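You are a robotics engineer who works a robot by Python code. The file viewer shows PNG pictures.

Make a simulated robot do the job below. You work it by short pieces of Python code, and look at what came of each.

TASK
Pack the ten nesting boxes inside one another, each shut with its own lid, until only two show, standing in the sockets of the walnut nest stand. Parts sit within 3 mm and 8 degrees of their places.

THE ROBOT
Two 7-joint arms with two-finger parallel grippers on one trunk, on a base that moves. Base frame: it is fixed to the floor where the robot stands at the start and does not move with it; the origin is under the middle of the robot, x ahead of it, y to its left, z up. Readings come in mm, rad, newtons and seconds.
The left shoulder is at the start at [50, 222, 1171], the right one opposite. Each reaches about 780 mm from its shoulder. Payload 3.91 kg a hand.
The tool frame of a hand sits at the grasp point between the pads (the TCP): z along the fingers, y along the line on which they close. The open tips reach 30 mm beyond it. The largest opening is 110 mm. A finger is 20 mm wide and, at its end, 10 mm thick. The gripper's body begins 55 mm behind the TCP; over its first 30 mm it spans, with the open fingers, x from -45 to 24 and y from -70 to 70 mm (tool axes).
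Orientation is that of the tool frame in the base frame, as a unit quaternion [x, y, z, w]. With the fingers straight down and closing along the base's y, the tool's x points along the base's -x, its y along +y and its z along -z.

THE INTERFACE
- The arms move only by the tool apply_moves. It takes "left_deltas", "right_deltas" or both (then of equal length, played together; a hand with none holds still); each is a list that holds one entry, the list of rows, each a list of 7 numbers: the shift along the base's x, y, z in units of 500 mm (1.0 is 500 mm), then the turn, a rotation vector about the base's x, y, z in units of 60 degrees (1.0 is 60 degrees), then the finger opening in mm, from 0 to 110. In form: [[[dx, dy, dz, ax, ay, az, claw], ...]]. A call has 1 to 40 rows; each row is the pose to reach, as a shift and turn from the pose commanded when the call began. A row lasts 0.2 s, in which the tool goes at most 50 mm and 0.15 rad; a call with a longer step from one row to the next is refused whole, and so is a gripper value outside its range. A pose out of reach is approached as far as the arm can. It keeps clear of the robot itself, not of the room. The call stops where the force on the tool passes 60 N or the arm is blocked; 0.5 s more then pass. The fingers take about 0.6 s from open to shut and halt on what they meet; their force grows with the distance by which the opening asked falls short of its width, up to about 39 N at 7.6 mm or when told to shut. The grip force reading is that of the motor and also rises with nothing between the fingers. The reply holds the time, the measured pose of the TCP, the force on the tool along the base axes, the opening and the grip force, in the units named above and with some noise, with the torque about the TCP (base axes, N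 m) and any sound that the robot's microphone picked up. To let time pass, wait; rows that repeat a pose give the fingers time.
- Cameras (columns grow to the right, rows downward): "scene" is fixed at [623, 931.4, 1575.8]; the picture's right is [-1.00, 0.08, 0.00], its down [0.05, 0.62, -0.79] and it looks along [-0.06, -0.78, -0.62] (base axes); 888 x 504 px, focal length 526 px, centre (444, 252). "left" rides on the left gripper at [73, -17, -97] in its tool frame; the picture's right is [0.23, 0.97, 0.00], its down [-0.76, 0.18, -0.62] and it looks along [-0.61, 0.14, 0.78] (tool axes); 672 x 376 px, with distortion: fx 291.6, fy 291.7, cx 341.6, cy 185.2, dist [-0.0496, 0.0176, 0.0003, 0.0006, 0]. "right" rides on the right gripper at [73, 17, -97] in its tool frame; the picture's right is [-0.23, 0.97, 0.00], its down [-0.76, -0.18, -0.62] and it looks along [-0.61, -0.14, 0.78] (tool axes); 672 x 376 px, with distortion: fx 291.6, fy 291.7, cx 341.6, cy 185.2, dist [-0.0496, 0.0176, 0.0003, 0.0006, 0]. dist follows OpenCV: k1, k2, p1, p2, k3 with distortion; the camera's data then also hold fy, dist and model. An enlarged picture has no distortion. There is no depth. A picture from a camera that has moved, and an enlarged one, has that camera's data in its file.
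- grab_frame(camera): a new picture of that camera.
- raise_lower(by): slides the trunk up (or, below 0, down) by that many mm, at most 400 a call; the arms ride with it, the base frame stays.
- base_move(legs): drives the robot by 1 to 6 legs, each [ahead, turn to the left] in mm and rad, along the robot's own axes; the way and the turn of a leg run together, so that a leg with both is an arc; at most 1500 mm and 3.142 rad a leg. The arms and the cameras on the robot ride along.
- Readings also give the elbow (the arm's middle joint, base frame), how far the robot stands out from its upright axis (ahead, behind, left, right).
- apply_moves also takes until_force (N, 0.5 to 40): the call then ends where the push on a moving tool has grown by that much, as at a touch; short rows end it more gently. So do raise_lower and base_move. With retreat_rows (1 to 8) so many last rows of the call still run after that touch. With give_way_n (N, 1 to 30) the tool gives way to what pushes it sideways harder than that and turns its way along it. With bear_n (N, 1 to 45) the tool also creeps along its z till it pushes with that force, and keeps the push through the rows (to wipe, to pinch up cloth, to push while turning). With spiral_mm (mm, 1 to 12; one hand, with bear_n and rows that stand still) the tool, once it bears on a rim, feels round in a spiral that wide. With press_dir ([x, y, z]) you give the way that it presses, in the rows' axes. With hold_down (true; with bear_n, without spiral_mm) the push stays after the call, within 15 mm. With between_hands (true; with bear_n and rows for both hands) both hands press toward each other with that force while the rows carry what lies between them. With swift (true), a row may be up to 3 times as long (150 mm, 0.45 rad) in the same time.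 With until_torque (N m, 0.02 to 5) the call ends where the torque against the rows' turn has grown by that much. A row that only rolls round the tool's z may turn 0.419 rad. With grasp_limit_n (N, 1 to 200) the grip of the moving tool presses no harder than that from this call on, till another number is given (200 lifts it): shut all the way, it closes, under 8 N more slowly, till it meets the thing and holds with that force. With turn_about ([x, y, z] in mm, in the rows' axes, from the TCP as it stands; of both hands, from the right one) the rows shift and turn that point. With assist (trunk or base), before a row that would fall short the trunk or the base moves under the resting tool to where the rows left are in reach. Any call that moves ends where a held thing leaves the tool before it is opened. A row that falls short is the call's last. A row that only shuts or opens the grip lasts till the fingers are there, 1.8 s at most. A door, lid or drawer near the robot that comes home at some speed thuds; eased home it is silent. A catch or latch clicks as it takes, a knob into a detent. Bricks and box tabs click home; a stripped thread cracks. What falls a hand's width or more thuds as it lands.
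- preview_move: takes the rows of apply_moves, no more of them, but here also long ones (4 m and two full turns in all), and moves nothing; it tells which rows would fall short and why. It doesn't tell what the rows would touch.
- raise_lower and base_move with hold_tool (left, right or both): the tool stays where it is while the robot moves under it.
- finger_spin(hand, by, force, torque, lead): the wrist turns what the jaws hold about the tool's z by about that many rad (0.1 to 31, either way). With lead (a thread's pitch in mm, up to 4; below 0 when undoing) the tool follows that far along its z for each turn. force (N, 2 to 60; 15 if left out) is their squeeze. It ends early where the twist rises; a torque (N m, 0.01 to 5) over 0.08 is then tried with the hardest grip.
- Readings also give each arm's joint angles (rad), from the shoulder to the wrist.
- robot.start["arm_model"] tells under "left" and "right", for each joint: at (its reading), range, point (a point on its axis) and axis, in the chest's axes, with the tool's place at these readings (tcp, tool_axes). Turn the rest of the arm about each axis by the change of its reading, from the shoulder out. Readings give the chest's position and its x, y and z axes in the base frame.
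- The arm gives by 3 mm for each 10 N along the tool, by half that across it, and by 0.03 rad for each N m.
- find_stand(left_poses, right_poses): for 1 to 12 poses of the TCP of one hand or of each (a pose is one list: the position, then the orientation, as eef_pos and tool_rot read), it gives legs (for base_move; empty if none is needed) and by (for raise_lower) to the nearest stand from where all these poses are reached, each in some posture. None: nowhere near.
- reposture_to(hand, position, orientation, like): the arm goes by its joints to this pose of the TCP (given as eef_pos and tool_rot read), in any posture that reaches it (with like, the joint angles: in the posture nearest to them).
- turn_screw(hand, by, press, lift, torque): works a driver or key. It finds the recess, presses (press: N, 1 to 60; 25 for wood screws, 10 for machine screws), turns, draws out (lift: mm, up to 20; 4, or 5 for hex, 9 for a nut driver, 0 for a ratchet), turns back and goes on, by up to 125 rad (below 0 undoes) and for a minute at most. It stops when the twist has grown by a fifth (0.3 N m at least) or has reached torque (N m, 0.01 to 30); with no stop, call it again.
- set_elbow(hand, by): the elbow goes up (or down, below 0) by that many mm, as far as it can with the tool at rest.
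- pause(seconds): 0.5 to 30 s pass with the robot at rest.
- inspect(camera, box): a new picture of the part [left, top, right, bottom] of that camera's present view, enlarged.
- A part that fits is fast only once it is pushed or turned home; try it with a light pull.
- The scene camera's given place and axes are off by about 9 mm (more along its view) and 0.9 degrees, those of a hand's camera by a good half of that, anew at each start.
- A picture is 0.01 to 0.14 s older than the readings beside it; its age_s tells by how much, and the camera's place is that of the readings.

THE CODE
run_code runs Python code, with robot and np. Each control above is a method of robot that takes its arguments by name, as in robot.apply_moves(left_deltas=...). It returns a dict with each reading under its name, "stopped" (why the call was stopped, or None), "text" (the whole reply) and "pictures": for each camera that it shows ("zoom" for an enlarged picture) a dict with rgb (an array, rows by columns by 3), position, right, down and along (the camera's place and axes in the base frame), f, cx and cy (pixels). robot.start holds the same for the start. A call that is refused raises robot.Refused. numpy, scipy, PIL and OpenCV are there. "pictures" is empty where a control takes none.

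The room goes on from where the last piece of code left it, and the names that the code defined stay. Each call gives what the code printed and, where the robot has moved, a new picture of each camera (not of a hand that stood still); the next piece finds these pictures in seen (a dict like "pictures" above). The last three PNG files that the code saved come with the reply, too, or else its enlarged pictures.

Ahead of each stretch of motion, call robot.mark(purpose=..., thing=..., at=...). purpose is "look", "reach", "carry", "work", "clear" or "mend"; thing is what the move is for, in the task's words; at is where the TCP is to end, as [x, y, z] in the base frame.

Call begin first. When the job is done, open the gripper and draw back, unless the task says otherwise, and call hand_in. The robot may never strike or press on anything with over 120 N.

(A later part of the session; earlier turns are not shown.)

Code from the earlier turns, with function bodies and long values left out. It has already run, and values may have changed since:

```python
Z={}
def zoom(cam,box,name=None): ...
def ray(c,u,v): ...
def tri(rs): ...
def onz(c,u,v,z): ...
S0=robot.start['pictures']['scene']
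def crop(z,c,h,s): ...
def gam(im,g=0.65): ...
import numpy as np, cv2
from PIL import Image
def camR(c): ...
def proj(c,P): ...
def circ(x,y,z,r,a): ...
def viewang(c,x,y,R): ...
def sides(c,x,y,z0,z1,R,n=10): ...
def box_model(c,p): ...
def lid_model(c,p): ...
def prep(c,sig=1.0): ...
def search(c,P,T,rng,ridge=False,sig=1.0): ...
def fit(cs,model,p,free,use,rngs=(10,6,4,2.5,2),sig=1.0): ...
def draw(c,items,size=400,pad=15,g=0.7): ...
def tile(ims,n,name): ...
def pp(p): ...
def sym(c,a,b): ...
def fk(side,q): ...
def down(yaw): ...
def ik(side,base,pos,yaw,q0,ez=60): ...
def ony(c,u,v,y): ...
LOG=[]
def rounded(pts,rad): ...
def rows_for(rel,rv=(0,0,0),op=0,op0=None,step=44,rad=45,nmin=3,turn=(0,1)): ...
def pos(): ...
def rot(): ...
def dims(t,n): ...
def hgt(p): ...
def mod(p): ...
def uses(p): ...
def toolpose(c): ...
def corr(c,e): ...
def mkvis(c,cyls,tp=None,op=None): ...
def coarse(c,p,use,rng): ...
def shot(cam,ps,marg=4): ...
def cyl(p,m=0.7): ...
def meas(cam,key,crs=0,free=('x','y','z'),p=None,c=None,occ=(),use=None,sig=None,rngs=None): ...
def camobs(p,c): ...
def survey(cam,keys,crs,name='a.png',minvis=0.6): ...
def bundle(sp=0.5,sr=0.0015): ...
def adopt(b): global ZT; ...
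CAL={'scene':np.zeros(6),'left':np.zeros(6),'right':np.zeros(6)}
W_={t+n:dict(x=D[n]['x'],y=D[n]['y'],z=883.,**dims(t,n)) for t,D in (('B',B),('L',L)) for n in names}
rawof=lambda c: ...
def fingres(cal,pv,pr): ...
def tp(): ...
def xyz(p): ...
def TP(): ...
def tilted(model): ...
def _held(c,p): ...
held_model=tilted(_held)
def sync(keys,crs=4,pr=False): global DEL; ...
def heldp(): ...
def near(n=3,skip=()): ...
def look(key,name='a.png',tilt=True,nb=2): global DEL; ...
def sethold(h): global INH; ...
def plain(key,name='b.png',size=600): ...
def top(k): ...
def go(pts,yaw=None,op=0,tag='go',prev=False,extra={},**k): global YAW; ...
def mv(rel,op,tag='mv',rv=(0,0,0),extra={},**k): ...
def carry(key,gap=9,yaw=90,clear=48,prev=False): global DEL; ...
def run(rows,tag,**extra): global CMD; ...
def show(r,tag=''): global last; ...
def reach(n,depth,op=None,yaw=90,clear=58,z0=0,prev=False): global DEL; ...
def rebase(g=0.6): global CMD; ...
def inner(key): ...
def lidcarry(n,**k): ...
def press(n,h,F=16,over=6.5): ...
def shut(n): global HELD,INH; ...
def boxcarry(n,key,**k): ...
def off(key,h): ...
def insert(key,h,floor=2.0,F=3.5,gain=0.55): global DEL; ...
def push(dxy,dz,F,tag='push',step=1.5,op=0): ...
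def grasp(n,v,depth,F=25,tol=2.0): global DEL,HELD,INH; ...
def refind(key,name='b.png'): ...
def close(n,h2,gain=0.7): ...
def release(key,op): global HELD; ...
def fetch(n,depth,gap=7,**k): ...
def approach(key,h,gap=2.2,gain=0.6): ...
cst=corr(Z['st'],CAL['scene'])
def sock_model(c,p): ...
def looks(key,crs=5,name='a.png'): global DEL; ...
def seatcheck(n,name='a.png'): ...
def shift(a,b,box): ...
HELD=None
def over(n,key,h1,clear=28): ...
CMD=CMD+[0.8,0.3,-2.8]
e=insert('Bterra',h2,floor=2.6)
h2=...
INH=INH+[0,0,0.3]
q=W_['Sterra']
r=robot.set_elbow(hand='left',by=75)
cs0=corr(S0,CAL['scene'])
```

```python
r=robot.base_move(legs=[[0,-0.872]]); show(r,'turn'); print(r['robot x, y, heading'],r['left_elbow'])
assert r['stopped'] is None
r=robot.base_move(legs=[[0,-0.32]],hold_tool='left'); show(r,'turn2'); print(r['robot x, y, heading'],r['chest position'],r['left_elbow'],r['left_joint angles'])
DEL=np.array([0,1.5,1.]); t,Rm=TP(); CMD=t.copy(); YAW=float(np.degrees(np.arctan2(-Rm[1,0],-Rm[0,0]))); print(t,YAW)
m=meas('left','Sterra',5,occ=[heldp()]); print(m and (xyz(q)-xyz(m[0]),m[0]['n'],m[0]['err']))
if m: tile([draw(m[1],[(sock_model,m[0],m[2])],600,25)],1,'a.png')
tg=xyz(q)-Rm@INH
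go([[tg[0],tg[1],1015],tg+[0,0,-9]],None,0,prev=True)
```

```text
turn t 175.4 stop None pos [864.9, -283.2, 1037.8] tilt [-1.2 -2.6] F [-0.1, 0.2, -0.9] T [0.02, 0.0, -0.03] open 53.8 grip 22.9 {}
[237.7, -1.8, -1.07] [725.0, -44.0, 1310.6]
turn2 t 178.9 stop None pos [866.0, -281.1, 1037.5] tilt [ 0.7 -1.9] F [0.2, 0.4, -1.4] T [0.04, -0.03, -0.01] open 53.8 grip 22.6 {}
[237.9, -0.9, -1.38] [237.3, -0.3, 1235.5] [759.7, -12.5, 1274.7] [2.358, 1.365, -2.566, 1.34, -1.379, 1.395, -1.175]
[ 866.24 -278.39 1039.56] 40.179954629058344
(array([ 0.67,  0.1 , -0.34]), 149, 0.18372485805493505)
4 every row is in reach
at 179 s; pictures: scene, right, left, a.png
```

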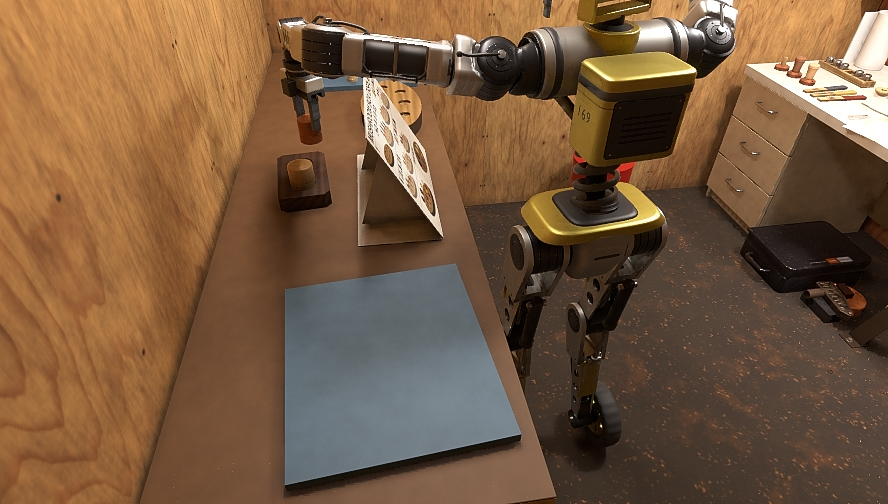

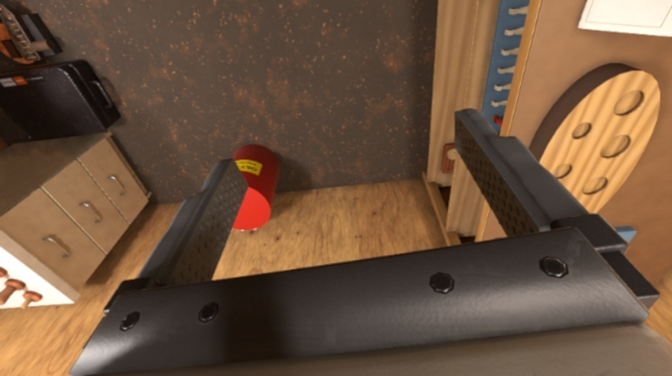

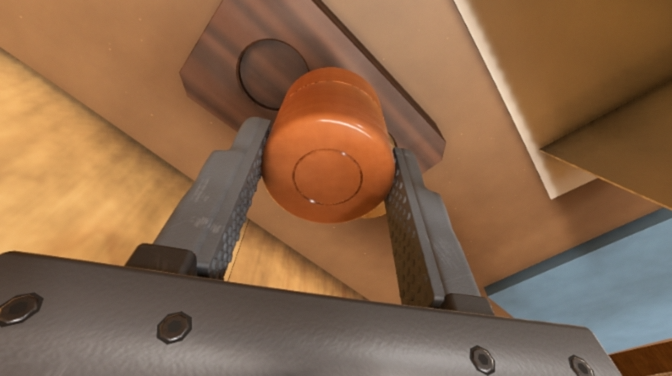

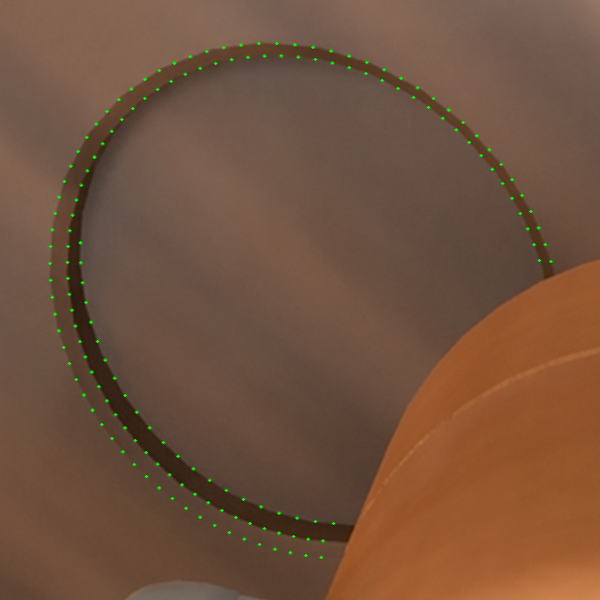

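```python
g=fit([m[1],cst],sock_model,dict(q),['R','ch','d'],['rim','ch','floor'],(3,2,2)) if False else fit(m[1],sock_model,m[0],['x','y','R','ch','d'],['rim','ch','floor'],(3,2,2),1.0); print(pp(g))
DEL=DEL+xyz(q)-xyz(m[0]); CMD=TP()[0].copy()
go([[tg[0],tg[1],1012],tg+[0,0,7]],None,0,'down',rad=30,step=26); print(last['left_elbow'])
def looks2(key,crs=4,name='a.png'):
    global DEL
    m=meas('left',key,crs,occ=[heldp()]); d=xyz(W_[key])-xyz(m[0]); print('socket in hand cam: resid',d,'err %.2f n %d'%(m[0]['err'],m[0]['n'])); im0=draw(m[1],[(sock_model,m[0],m[2])],600,25)
    DEL=DEL+d; h=dict(heldp(),tx=0,ty=0); cs=[]; t=TP(); use=['top','bot','side','ring']
    for cam in ('left','scene'):
        c=dict(shot(cam,[h,W_[key]],2)); c['vis']=mkvis(c,[cyl(a) for k,a in W_.items() if k[0]=='N'],t,last['left_opening']); cs.append(c)
    h1=fit(cs,held_model,h,['x','y','z'],use,(8,6,4,3,2,2),1.1); h2=fit(cs,held_model,h1,['x','y','z','tx','ty'],use,(4,3,2,2),1.1)
    print('DEL',DEL,'in tool',(xyz(h2)-t[0])@t[1])
    print('socket - held: by grasp',xyz(W_[key])-xyz(h),'| fit',xyz(W_[key])-xyz(h1),'n',h1['n'],'| tilt fit',xyz(W_[key])-xyz(h2),'tx %.1f ty %.1f err %.2f n %d'%(h2['tx'],h2['ty'],h2['err'],h2['n']))
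    tile([im0]+[draw(c,[(held_model,h2,use)],600,45) for c in cs],3,name); return h,h1,h2
h,h1,h2=looks2('Sterra')
```

```text
x=908.41 y=-303.13 z=892.51 R=28.03 ch=1.48 d=6.84 err=0.18 n=150.00 vis=0.71
down t 180.6 stop None pos [908.1, -304.3, 963.6] tilt [ 0.7 -1.9] F [-0.5, -0.4, -1.0] T [0.0, 0.0, 0.01] open 53.8 grip 22.4 {}
   cmd [ 908.56 -303.19  965.42] read-cmd [-0.46 -1.11 -1.82]
[752.2, -75.6, 1242.4]
socket in hand cam: resid [-1.23  1.5   0.8 ] err 0.19 n 76
DEL [-0.56  3.1   1.47] in tool [-0.38  0.14 66.48]
socket - held: by grasp [ 0.56  0.03 -6.89] | fit [ 0.62 -0.02 -6.62] n 144 | tilt fit [ 0.74 -0.09 -6.65] tx 0.2 ty 0.2 err 0.29 n 148
at 181 s; pictures: scene, left, a.png
```

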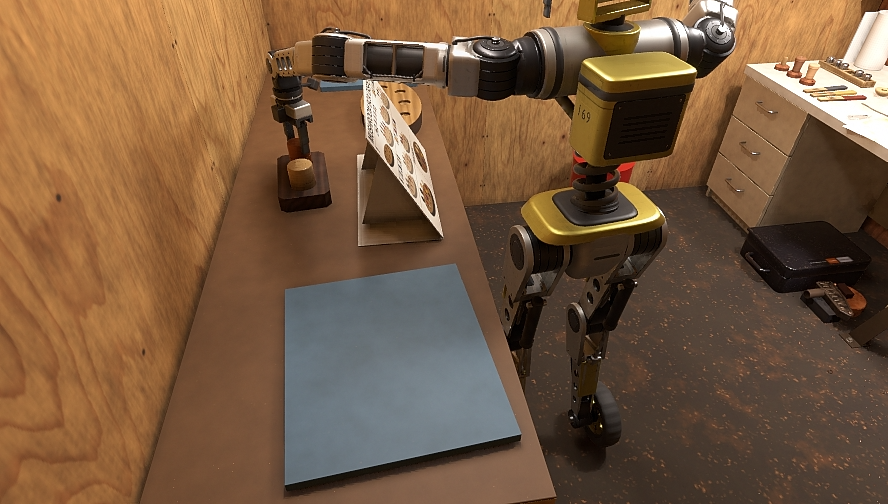

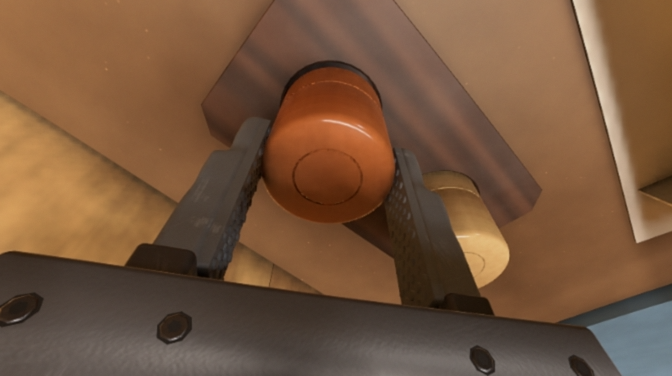

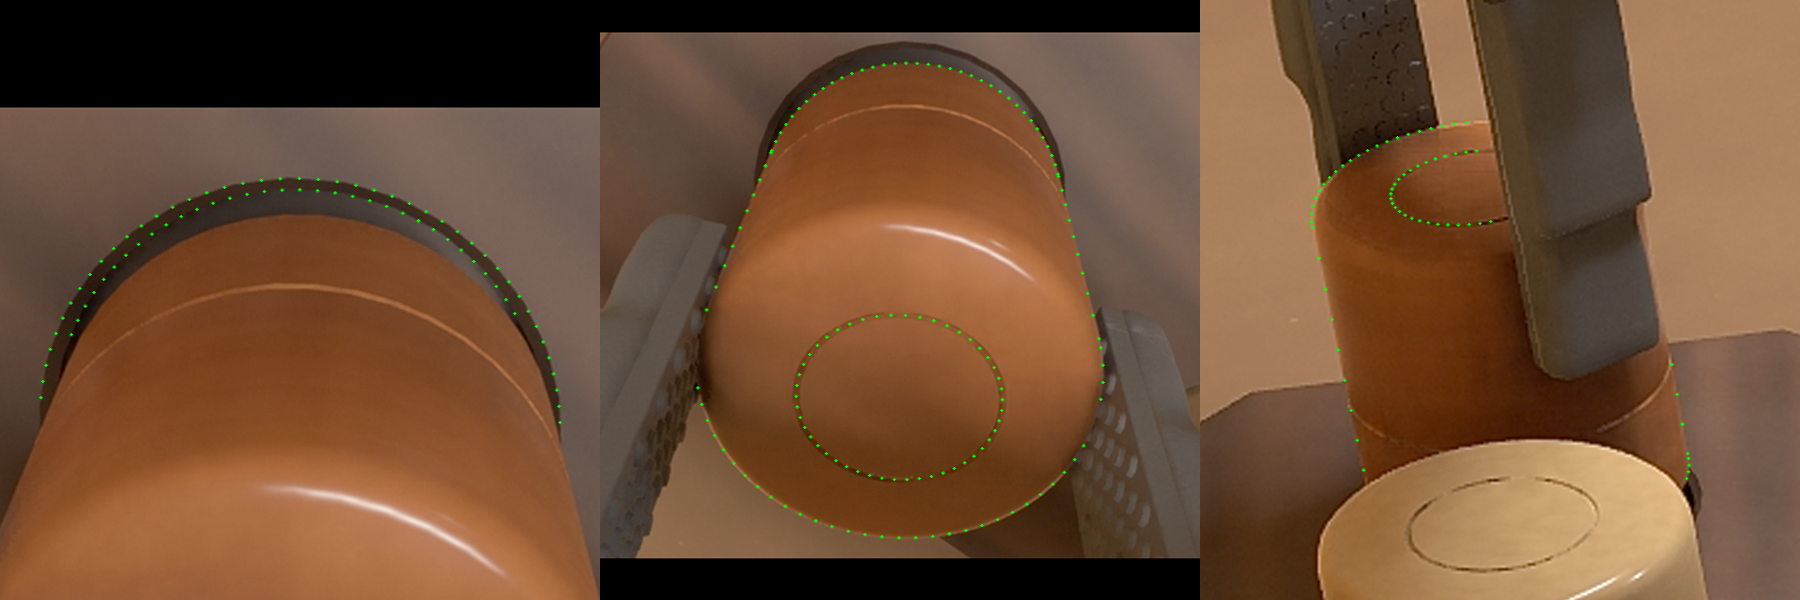

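```python
sethold(h2); z0=pos()[2]
push((0.45,0),-15,8,'seat',step=2.2); print('went',z0-pos()[2],last['left_elbow'])
e=seatcheck('terra','b.png')
h,h1,h2=looks2('Sterra',3)
```

```text
seat t 182.3 stop None pos [910.0, -303.8, 951.3] tilt [ 0.7 -1.9] F [0.9, -0.3, 3.4] T [-0.01, 0.01, -0.04] open 53.8 grip 22.6 {}
   cmd [ 909.01 -303.19  950.42] read-cmd [ 0.99 -0.61  0.88]
went 12.300000000000068 [757.5, -76.9, 1235.5]
terra above seat 1.16 dx 0.45 n 49 ty -0.28
socket in hand cam: resid [ 0.09 -1.64  0.1 ] err 0.25 n 79
DEL [-0.46  1.46  1.57] in tool [-0.48  0.14 66.21]
socket - held: by grasp [-0.44 -0.56  6.02] | fit [-0.59 -0.52  5.77] n 160 | tilt fit [-0.52 -0.62  5.75] tx 0.2 ty 0.1 err 0.33 n 162
at 182 s; pictures: scene, left, b.png, a.png
```

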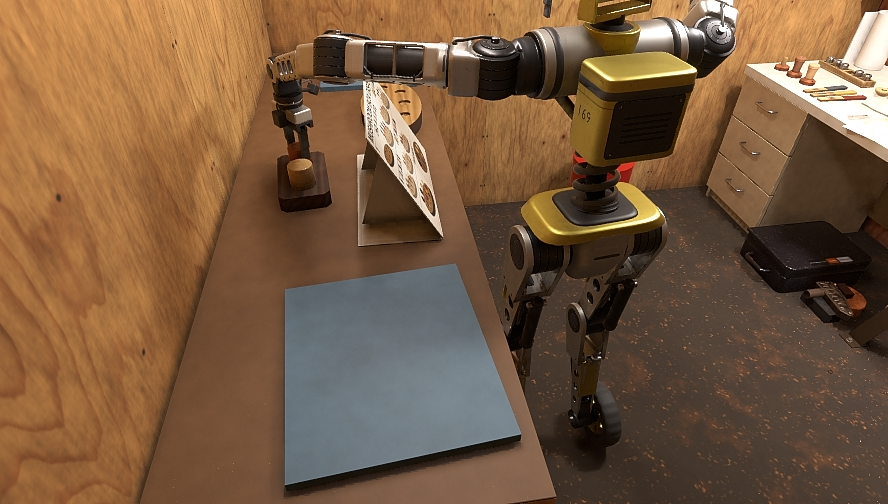

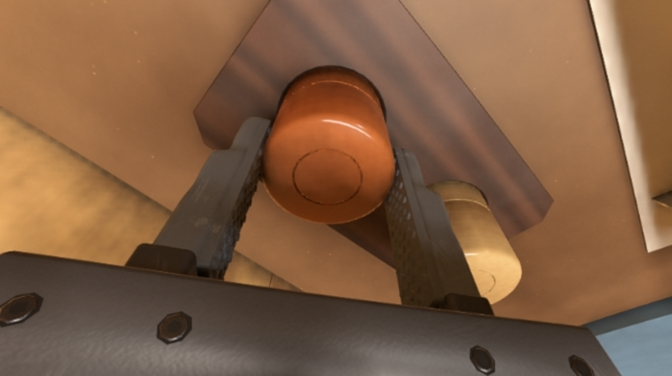

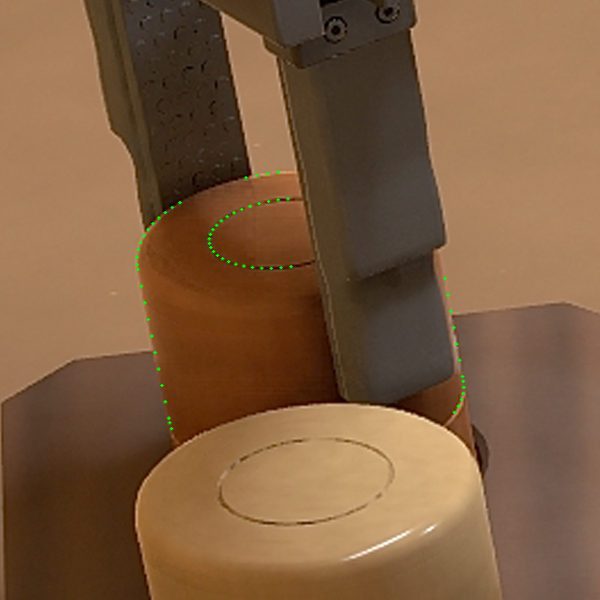

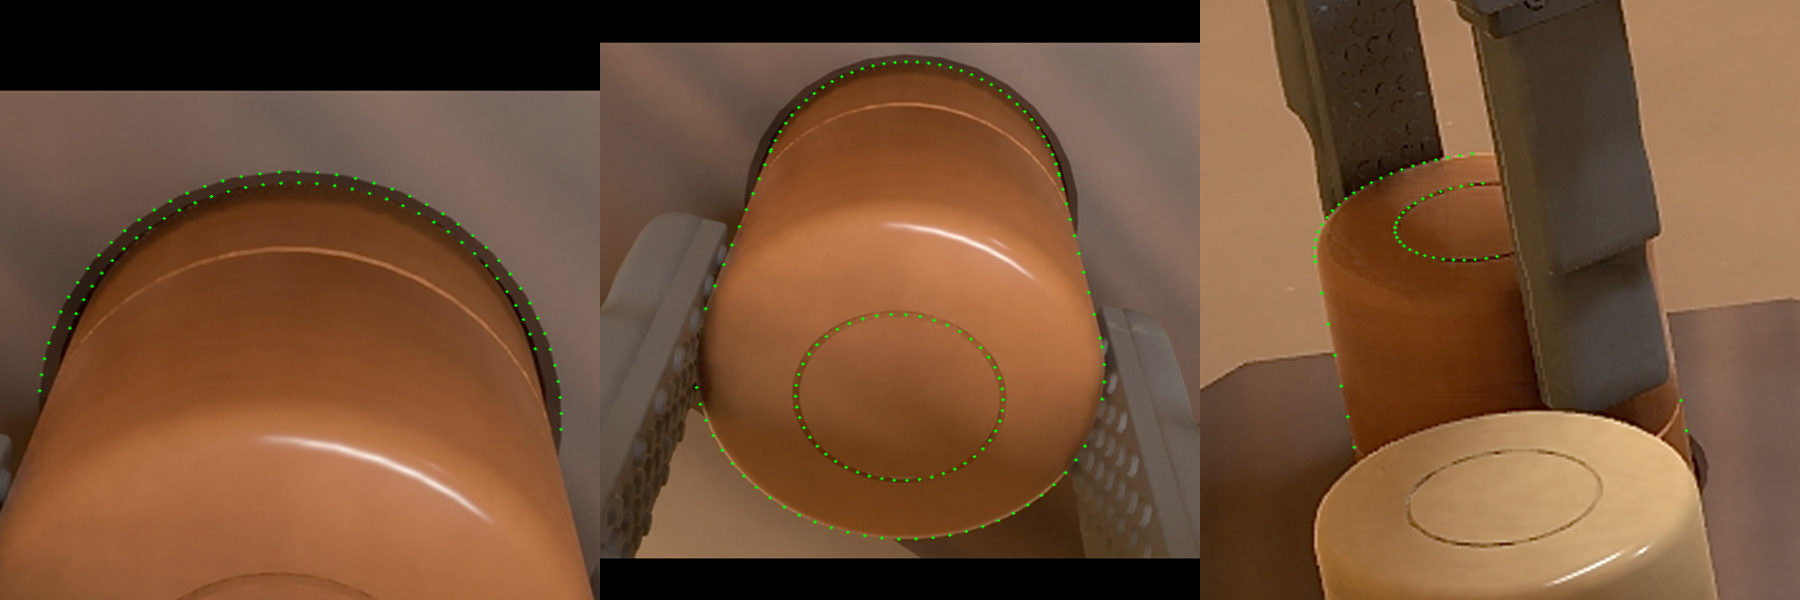

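```python
robot.mark(purpose='clear',thing='second packed nest of boxes',at=list(map(float,CMD+[-20,10,160])))
path=[(0,0,0.5),(0,0,0.5),(0,0,6),(0,0,24),(0,0,55),(-5,2,92),(-12,6,126),(-18,9,150),(-20,10,160)]
run([[a/500,b_/500,c_/500,0,0,0,70] for a,b_,c_ in path],'clear')
W_['Nterra']=dict(HELD,x=q['x'],y=q['y'],z=q['z']-5.8); HELD=None
for n in ('maple','terra'): seatcheck(n,'x.png')
sync(['Nterra'],4,True)
for n in ('maple','terra'):
    ms=[meas(cam,'N'+n,2,use=['top','side','ring']) for cam in ('left','scene')]
    g=fit([m[1] for m in ms if m],held_model,dict(W_['N'+n],tx=0,ty=0),['x','y','z','tx','ty'],['top','side','ring'],(8,6,4,3,2,2),1.1); print(n,xyz(g)-xyz(W_['S'+n]),'tilt %.2f %.2f n %d'%(g['tx'],g['ty'],g['n']))
z=zoom('scene',[300,50,480,250])
for nm,box in [('sign top',(365,20,420,240)),('sign foot',(500,420,590,500)),('stand',(250,340,310,410)),('other kit',(262,5,365,110))]: print(nm,shift(Z['sg']['rgb'],z['rgb'],box))
print('tray',shift(Z['s4']['rgb'],zoom('scene',[390,345,530,445])['rgb'],(690,410,790,500)))
Image.fromarray(zoom('scene',[229,130,377,220])['rgb']).save('a.png')
Image.fromarray(shot('left',[W_['Nterra'],W_['Nmaple']],25)['rgb']).save('b.png')
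print([(t,r['heard']) for t,r in LOG if 'heard' in r])
```

```text
clear t 185.2 stop None pos [889.4, -294.5, 1109.1] tilt [ 1.4 -3.8] F [0.2, 0.1, 0.2] T [-0.04, -0.01, 0.02] open 69.7 grip 0.1 {}
   cmd [ 889.01 -293.19 1110.42] read-cmd [ 0.39 -1.31 -1.32]
maple above seat 1.71 dx 0.00 n 141 ty -0.21
terra above seat 1.22 dx 0.71 n 111 ty -0.08
 sync Nterra [-0.9  -1.11 -1.15] 0.16 106
maple [ 0.33 -0.94 -5.71] tilt 0.02 -0.51 n 192
terra [ 0.5   0.03 -6.06] tilt -0.02 -0.46 n 179
sign top [-1.27  0.69]
sign foot [0.24 0.37]
stand [-0.1   0.04]
other kit [0.94 0.12]
tray [-0.31 -0.07]
[('push', 'snap'), ('press', 'snap'), ('press', 'snap'), ('press', 'snap'), ('press', 'snap'), ('press', 'snap'), ('press', 'snap'), ('press', 'snap'), ('press', 'snap'), ('press', 'snap')]
at 185 s; pictures: scene, left, x.png, a.png, b.png
```

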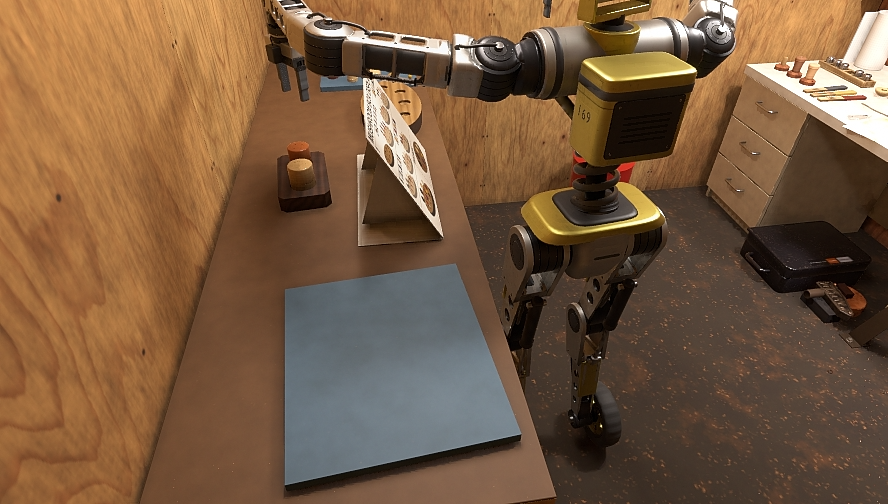

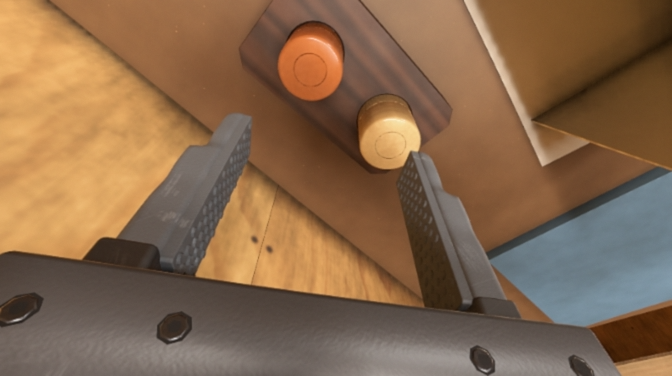

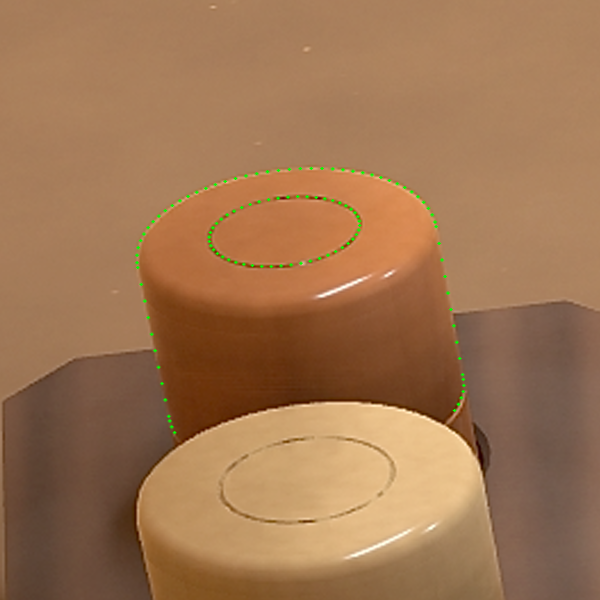

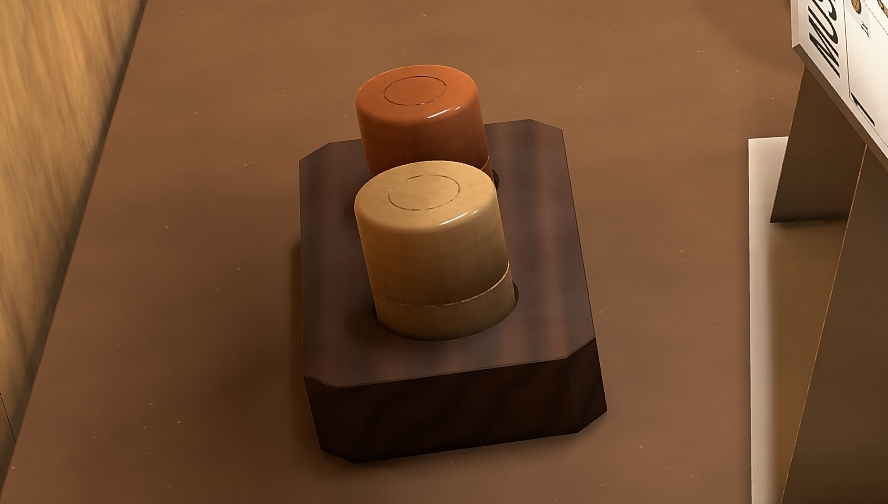

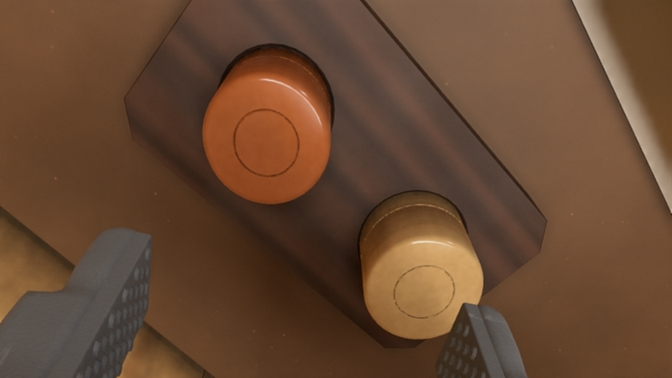

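Request:
hand_in()

```text
Handed in.
```

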